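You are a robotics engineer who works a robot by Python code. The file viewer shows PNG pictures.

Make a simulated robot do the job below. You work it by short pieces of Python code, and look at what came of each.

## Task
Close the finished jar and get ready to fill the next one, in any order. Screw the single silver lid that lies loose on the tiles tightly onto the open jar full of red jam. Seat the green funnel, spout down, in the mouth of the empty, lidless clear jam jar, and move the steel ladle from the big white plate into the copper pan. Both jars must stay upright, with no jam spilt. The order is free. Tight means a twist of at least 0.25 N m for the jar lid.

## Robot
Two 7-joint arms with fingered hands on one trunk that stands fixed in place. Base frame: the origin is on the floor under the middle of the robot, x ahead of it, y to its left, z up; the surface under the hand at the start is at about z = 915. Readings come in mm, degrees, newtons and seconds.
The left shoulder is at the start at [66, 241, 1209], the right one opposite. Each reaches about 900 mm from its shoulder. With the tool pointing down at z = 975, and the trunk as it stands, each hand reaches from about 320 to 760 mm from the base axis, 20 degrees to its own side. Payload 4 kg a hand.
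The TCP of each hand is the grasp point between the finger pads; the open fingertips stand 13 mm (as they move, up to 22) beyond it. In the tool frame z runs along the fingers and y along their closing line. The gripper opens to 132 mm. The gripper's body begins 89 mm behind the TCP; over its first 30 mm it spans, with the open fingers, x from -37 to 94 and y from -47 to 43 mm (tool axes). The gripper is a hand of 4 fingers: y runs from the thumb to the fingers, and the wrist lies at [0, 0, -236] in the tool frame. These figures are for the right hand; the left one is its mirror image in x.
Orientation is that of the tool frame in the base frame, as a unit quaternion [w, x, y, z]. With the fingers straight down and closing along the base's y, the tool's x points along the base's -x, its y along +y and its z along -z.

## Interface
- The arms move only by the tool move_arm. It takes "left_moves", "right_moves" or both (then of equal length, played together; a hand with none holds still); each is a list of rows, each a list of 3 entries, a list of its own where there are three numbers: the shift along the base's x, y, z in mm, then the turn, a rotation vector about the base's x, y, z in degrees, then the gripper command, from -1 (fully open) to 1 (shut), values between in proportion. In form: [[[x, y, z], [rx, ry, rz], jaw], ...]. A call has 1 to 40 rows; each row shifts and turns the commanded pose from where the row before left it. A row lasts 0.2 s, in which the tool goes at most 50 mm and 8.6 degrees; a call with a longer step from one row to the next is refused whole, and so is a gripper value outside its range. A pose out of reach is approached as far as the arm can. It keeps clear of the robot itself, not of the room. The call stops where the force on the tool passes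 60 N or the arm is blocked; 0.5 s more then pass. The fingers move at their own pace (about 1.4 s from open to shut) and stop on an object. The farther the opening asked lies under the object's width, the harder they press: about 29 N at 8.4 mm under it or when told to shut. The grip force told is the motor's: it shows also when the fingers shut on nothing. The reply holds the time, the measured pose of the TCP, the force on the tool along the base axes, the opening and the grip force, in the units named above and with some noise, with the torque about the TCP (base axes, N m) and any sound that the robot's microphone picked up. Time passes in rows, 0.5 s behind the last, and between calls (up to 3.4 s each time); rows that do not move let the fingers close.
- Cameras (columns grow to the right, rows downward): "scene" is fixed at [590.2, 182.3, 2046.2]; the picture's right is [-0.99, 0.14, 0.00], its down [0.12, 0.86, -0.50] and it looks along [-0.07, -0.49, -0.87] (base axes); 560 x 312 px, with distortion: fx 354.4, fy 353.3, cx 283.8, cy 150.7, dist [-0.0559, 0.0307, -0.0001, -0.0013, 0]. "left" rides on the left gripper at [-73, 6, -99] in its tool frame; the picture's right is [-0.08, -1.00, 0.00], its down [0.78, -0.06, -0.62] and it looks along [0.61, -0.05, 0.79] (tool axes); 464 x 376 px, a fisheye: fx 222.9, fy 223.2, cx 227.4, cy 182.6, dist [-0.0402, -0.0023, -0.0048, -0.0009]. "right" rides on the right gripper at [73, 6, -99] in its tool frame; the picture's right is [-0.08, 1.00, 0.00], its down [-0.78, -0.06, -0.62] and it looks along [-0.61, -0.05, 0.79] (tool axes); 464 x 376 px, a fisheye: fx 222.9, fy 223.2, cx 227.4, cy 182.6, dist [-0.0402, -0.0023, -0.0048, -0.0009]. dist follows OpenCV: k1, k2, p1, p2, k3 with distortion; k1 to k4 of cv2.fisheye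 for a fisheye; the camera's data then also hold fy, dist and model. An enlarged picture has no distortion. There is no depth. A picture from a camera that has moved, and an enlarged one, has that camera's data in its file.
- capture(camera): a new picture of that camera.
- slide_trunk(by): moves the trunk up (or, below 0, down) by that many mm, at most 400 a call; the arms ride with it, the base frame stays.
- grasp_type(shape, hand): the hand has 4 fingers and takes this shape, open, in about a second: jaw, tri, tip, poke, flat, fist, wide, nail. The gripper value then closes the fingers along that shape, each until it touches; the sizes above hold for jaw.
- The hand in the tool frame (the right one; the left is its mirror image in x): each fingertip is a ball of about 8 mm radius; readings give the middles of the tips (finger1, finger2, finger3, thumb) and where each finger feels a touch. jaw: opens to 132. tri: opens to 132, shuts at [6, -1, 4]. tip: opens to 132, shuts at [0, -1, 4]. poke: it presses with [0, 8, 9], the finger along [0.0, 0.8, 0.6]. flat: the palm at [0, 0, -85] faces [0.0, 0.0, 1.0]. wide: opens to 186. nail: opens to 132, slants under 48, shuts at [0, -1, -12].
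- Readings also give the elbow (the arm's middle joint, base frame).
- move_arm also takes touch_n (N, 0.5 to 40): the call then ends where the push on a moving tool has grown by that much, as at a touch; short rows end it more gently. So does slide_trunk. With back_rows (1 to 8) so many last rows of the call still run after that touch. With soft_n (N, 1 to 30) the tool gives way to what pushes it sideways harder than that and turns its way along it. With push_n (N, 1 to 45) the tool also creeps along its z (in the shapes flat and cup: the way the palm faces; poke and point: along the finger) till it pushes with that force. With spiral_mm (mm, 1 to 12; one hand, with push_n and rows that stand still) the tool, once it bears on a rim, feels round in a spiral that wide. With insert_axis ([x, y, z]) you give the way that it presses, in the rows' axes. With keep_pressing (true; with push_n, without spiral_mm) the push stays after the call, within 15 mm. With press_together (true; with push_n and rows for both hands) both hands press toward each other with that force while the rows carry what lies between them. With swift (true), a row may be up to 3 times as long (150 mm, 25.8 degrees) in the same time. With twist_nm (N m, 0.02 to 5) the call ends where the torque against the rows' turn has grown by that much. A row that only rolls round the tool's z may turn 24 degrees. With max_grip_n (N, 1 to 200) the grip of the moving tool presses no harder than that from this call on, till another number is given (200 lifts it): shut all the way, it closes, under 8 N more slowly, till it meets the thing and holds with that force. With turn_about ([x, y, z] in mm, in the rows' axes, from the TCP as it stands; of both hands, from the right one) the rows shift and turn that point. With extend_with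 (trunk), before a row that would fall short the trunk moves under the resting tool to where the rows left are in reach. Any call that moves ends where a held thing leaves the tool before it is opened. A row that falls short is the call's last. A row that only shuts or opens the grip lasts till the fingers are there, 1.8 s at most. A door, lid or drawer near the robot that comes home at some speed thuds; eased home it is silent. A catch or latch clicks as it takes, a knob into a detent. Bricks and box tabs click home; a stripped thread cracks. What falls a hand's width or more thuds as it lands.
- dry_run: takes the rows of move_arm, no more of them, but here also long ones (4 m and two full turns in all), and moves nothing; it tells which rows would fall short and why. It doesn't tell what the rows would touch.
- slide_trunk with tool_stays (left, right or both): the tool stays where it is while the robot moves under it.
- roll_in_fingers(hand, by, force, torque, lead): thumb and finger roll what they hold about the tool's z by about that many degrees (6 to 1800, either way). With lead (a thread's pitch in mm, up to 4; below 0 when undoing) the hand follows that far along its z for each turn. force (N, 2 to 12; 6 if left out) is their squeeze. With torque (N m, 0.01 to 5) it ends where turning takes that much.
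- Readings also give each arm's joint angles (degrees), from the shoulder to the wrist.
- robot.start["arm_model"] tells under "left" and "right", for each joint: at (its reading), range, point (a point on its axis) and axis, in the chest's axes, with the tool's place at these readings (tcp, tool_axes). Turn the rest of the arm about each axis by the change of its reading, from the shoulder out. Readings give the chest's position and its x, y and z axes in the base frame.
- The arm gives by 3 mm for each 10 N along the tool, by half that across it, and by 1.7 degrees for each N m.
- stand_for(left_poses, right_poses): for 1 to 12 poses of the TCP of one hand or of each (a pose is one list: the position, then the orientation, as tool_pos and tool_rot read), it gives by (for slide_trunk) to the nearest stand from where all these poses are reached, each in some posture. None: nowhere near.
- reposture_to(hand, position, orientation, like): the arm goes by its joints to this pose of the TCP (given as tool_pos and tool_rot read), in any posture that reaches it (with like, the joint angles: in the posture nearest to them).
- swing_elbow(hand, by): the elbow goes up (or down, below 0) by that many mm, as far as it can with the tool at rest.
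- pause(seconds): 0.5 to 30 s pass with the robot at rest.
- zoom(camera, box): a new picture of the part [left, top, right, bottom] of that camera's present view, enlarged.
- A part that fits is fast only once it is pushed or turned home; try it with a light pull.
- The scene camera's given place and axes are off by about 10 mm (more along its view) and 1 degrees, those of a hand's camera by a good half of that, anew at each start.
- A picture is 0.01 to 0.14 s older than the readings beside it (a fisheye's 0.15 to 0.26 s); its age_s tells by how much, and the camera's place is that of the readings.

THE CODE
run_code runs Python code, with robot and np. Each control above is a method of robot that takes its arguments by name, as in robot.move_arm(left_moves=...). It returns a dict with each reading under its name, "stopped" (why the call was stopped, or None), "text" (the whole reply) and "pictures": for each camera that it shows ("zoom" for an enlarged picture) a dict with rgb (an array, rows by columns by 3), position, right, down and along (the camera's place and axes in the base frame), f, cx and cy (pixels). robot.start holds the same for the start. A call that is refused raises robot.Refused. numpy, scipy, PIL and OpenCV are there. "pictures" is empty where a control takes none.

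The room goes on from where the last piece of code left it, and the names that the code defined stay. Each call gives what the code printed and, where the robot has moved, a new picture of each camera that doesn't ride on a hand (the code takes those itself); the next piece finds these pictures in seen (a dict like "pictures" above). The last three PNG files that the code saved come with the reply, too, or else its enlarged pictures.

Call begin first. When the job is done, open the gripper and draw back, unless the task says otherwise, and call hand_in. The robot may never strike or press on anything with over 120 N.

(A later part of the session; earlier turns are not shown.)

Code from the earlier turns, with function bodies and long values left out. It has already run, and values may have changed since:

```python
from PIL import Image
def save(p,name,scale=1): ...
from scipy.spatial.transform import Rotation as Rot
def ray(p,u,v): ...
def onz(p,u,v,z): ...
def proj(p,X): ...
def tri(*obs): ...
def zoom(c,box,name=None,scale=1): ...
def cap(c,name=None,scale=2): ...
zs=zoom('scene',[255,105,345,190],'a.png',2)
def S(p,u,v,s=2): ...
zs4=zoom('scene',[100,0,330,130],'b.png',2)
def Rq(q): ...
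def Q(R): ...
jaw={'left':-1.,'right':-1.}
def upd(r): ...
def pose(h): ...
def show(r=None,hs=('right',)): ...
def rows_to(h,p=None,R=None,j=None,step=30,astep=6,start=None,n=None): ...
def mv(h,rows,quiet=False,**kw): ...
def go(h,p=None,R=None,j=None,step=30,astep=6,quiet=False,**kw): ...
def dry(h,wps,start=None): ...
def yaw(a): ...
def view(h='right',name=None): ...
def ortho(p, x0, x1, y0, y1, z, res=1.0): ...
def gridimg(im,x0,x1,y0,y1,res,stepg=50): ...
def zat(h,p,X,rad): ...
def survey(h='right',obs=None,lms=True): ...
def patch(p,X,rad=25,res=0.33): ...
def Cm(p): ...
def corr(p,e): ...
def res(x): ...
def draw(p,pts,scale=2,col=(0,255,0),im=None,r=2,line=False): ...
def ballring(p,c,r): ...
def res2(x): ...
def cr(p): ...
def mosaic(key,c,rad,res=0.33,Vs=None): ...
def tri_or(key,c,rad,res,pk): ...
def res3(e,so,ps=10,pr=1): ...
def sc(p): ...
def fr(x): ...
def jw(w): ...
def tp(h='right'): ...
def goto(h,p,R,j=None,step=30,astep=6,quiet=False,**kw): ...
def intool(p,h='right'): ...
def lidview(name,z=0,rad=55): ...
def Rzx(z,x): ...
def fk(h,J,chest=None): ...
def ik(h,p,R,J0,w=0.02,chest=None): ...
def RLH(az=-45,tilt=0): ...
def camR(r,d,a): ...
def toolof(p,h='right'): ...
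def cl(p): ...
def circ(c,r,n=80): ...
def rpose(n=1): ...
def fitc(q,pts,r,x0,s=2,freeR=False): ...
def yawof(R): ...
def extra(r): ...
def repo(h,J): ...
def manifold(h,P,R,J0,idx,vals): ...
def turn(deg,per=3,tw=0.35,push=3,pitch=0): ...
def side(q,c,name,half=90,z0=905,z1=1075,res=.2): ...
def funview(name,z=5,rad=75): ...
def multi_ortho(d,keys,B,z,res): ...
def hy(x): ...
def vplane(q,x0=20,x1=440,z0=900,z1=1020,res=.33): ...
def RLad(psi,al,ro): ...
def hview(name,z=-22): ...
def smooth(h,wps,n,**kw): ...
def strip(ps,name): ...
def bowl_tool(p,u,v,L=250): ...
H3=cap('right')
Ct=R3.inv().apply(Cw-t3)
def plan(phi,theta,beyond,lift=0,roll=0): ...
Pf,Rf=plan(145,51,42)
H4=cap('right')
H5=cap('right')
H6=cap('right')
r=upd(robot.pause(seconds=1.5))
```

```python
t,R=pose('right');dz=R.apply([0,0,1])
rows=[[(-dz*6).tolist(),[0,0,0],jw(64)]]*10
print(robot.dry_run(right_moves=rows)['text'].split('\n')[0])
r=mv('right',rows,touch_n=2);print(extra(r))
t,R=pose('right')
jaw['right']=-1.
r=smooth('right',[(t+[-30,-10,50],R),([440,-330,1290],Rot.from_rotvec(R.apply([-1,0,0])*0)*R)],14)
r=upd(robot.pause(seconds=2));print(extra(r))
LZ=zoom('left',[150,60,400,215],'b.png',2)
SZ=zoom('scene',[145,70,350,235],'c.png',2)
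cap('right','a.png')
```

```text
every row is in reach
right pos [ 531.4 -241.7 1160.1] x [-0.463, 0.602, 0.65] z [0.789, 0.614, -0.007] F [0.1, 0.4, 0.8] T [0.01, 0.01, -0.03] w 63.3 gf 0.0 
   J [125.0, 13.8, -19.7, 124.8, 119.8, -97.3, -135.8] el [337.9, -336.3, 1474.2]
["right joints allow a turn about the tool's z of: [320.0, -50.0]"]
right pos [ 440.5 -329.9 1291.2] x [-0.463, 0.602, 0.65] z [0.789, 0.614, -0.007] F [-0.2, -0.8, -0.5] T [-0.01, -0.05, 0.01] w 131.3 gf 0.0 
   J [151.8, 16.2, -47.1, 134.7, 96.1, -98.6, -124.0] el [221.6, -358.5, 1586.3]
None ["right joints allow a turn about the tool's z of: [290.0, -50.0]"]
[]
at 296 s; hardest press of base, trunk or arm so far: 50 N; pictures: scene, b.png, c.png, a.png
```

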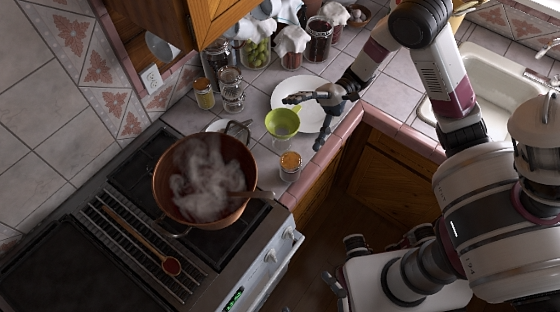

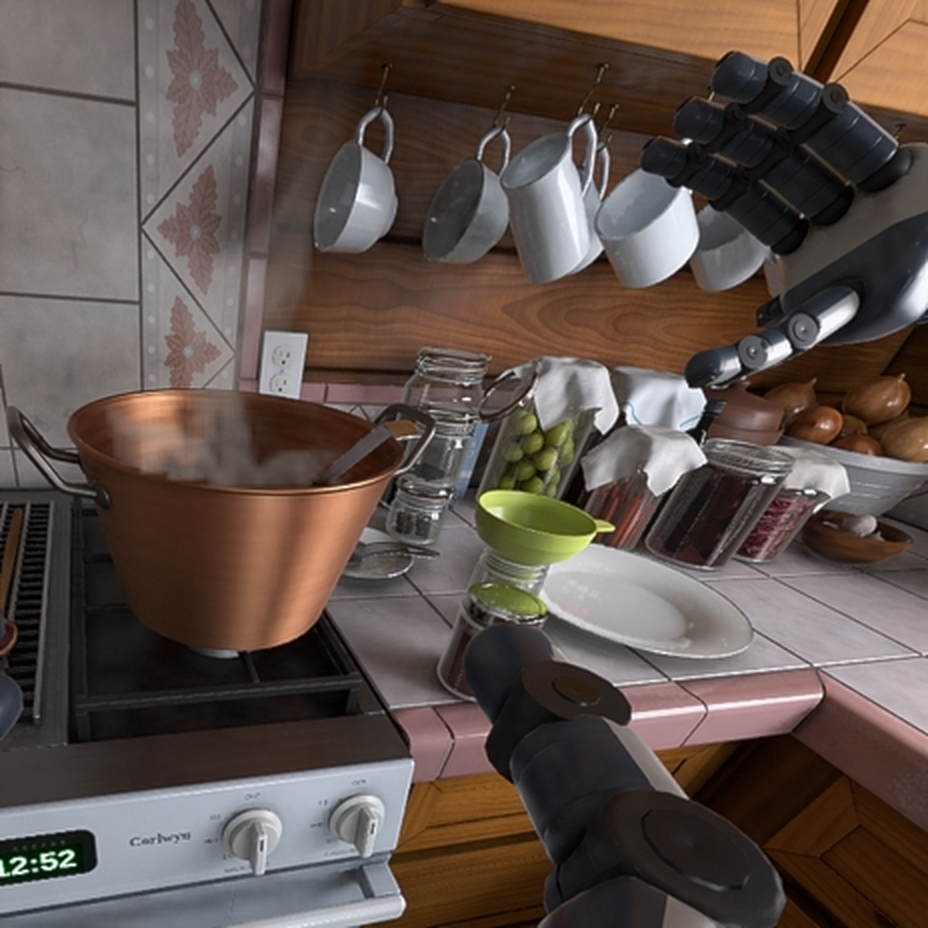

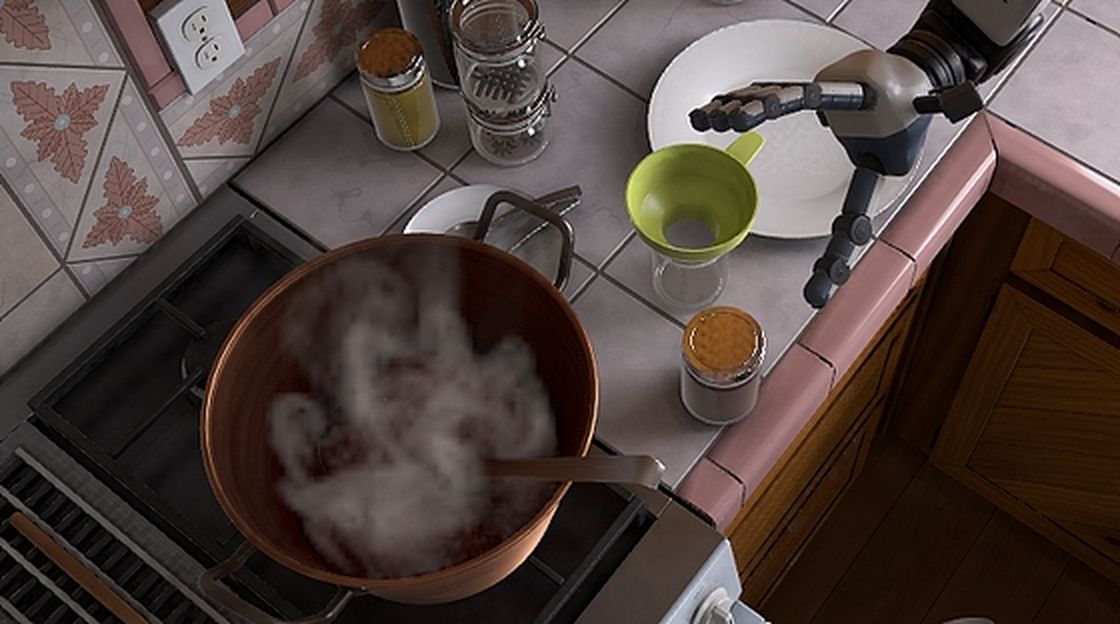

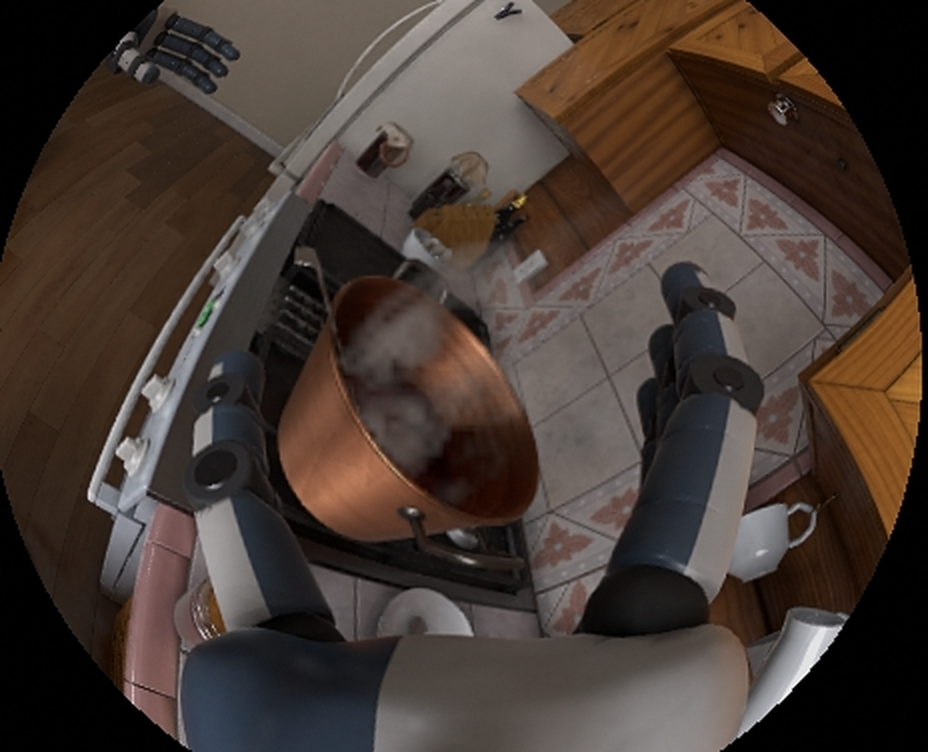

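```python
A1=zoom('scene',[215,165,295,215])
r=mv('left',[[[-4,4,2],[0,0,0],-1.0]]*5,quiet=True);print(extra(r))
r=upd(robot.pause(seconds=6));print(extra(r));show(r,('left','right'))
A2=zoom('scene',[215,165,295,215])
Image.fromarray(np.hstack([A1['rgb'],A2['rgb']]).astype(np.uint8)).save('a.png')
B1=zoom('scene',[100,0,330,130]);B2=zoom('scene',[255,105,345,190])
Image.fromarray(np.vstack([np.hstack([zs4['rgb'],B1['rgb']]),np.hstack([zs['rgb'],B2['rgb']])]).astype(np.uint8)).save('b.png')
```

```text
["left joints allow a turn about the tool's z of: [250.0, -100.0]"]
[]
left pos [ 478.7   91.2 1208.7] x [-0.001, -0.004, -1.0] z [0.531, -0.848, 0.003] F [0.1, -0.1, -0.6] T [-0.01, -0.01, -0.04] w 131.7 gf 0.0 
   J [100.4, 67.6, 57.2, 132.0, -81.6, 21.3, 70.1] el [204.0, 547.5, 1320.0]
right pos [ 440.6 -330.  1291.1] x [-0.463, 0.602, 0.65] z [0.789, 0.614, -0.007] F [0.5, 0.2, -0.4] T [0.02, 0.0, -0.01] w 131.3 gf 0.0 
   J [151.8, 16.2, -47.1, 134.7, 96.1, -98.6, -124.1] el [221.6, -358.5, 1586.3]
at 303 s; hardest press of base, trunk or arm so far: 50 N; pictures: scene, a.png, b.png
```

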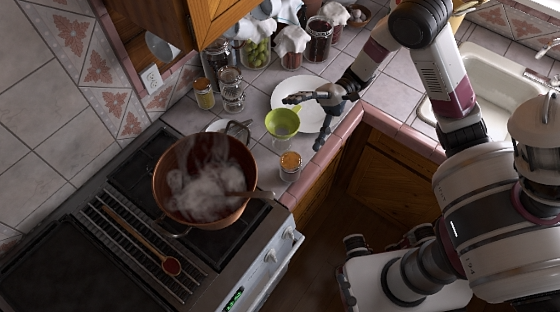

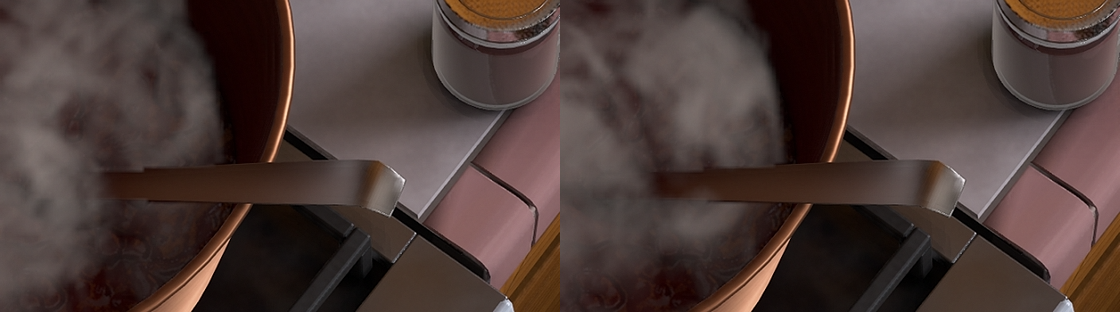

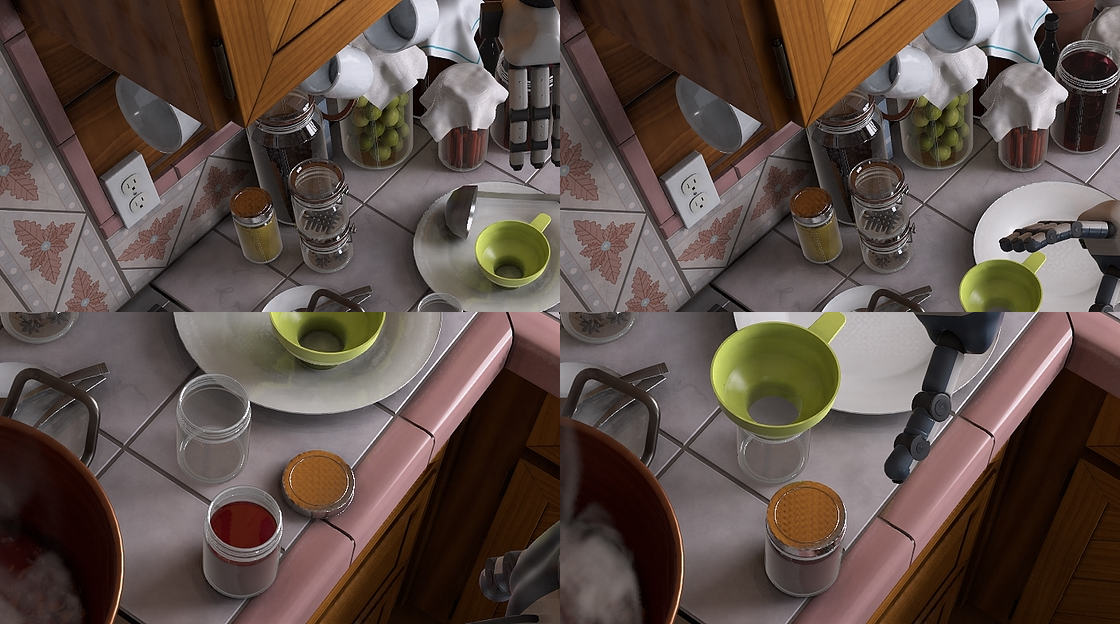

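Request:
hand_in()

```text
Handed in.
```

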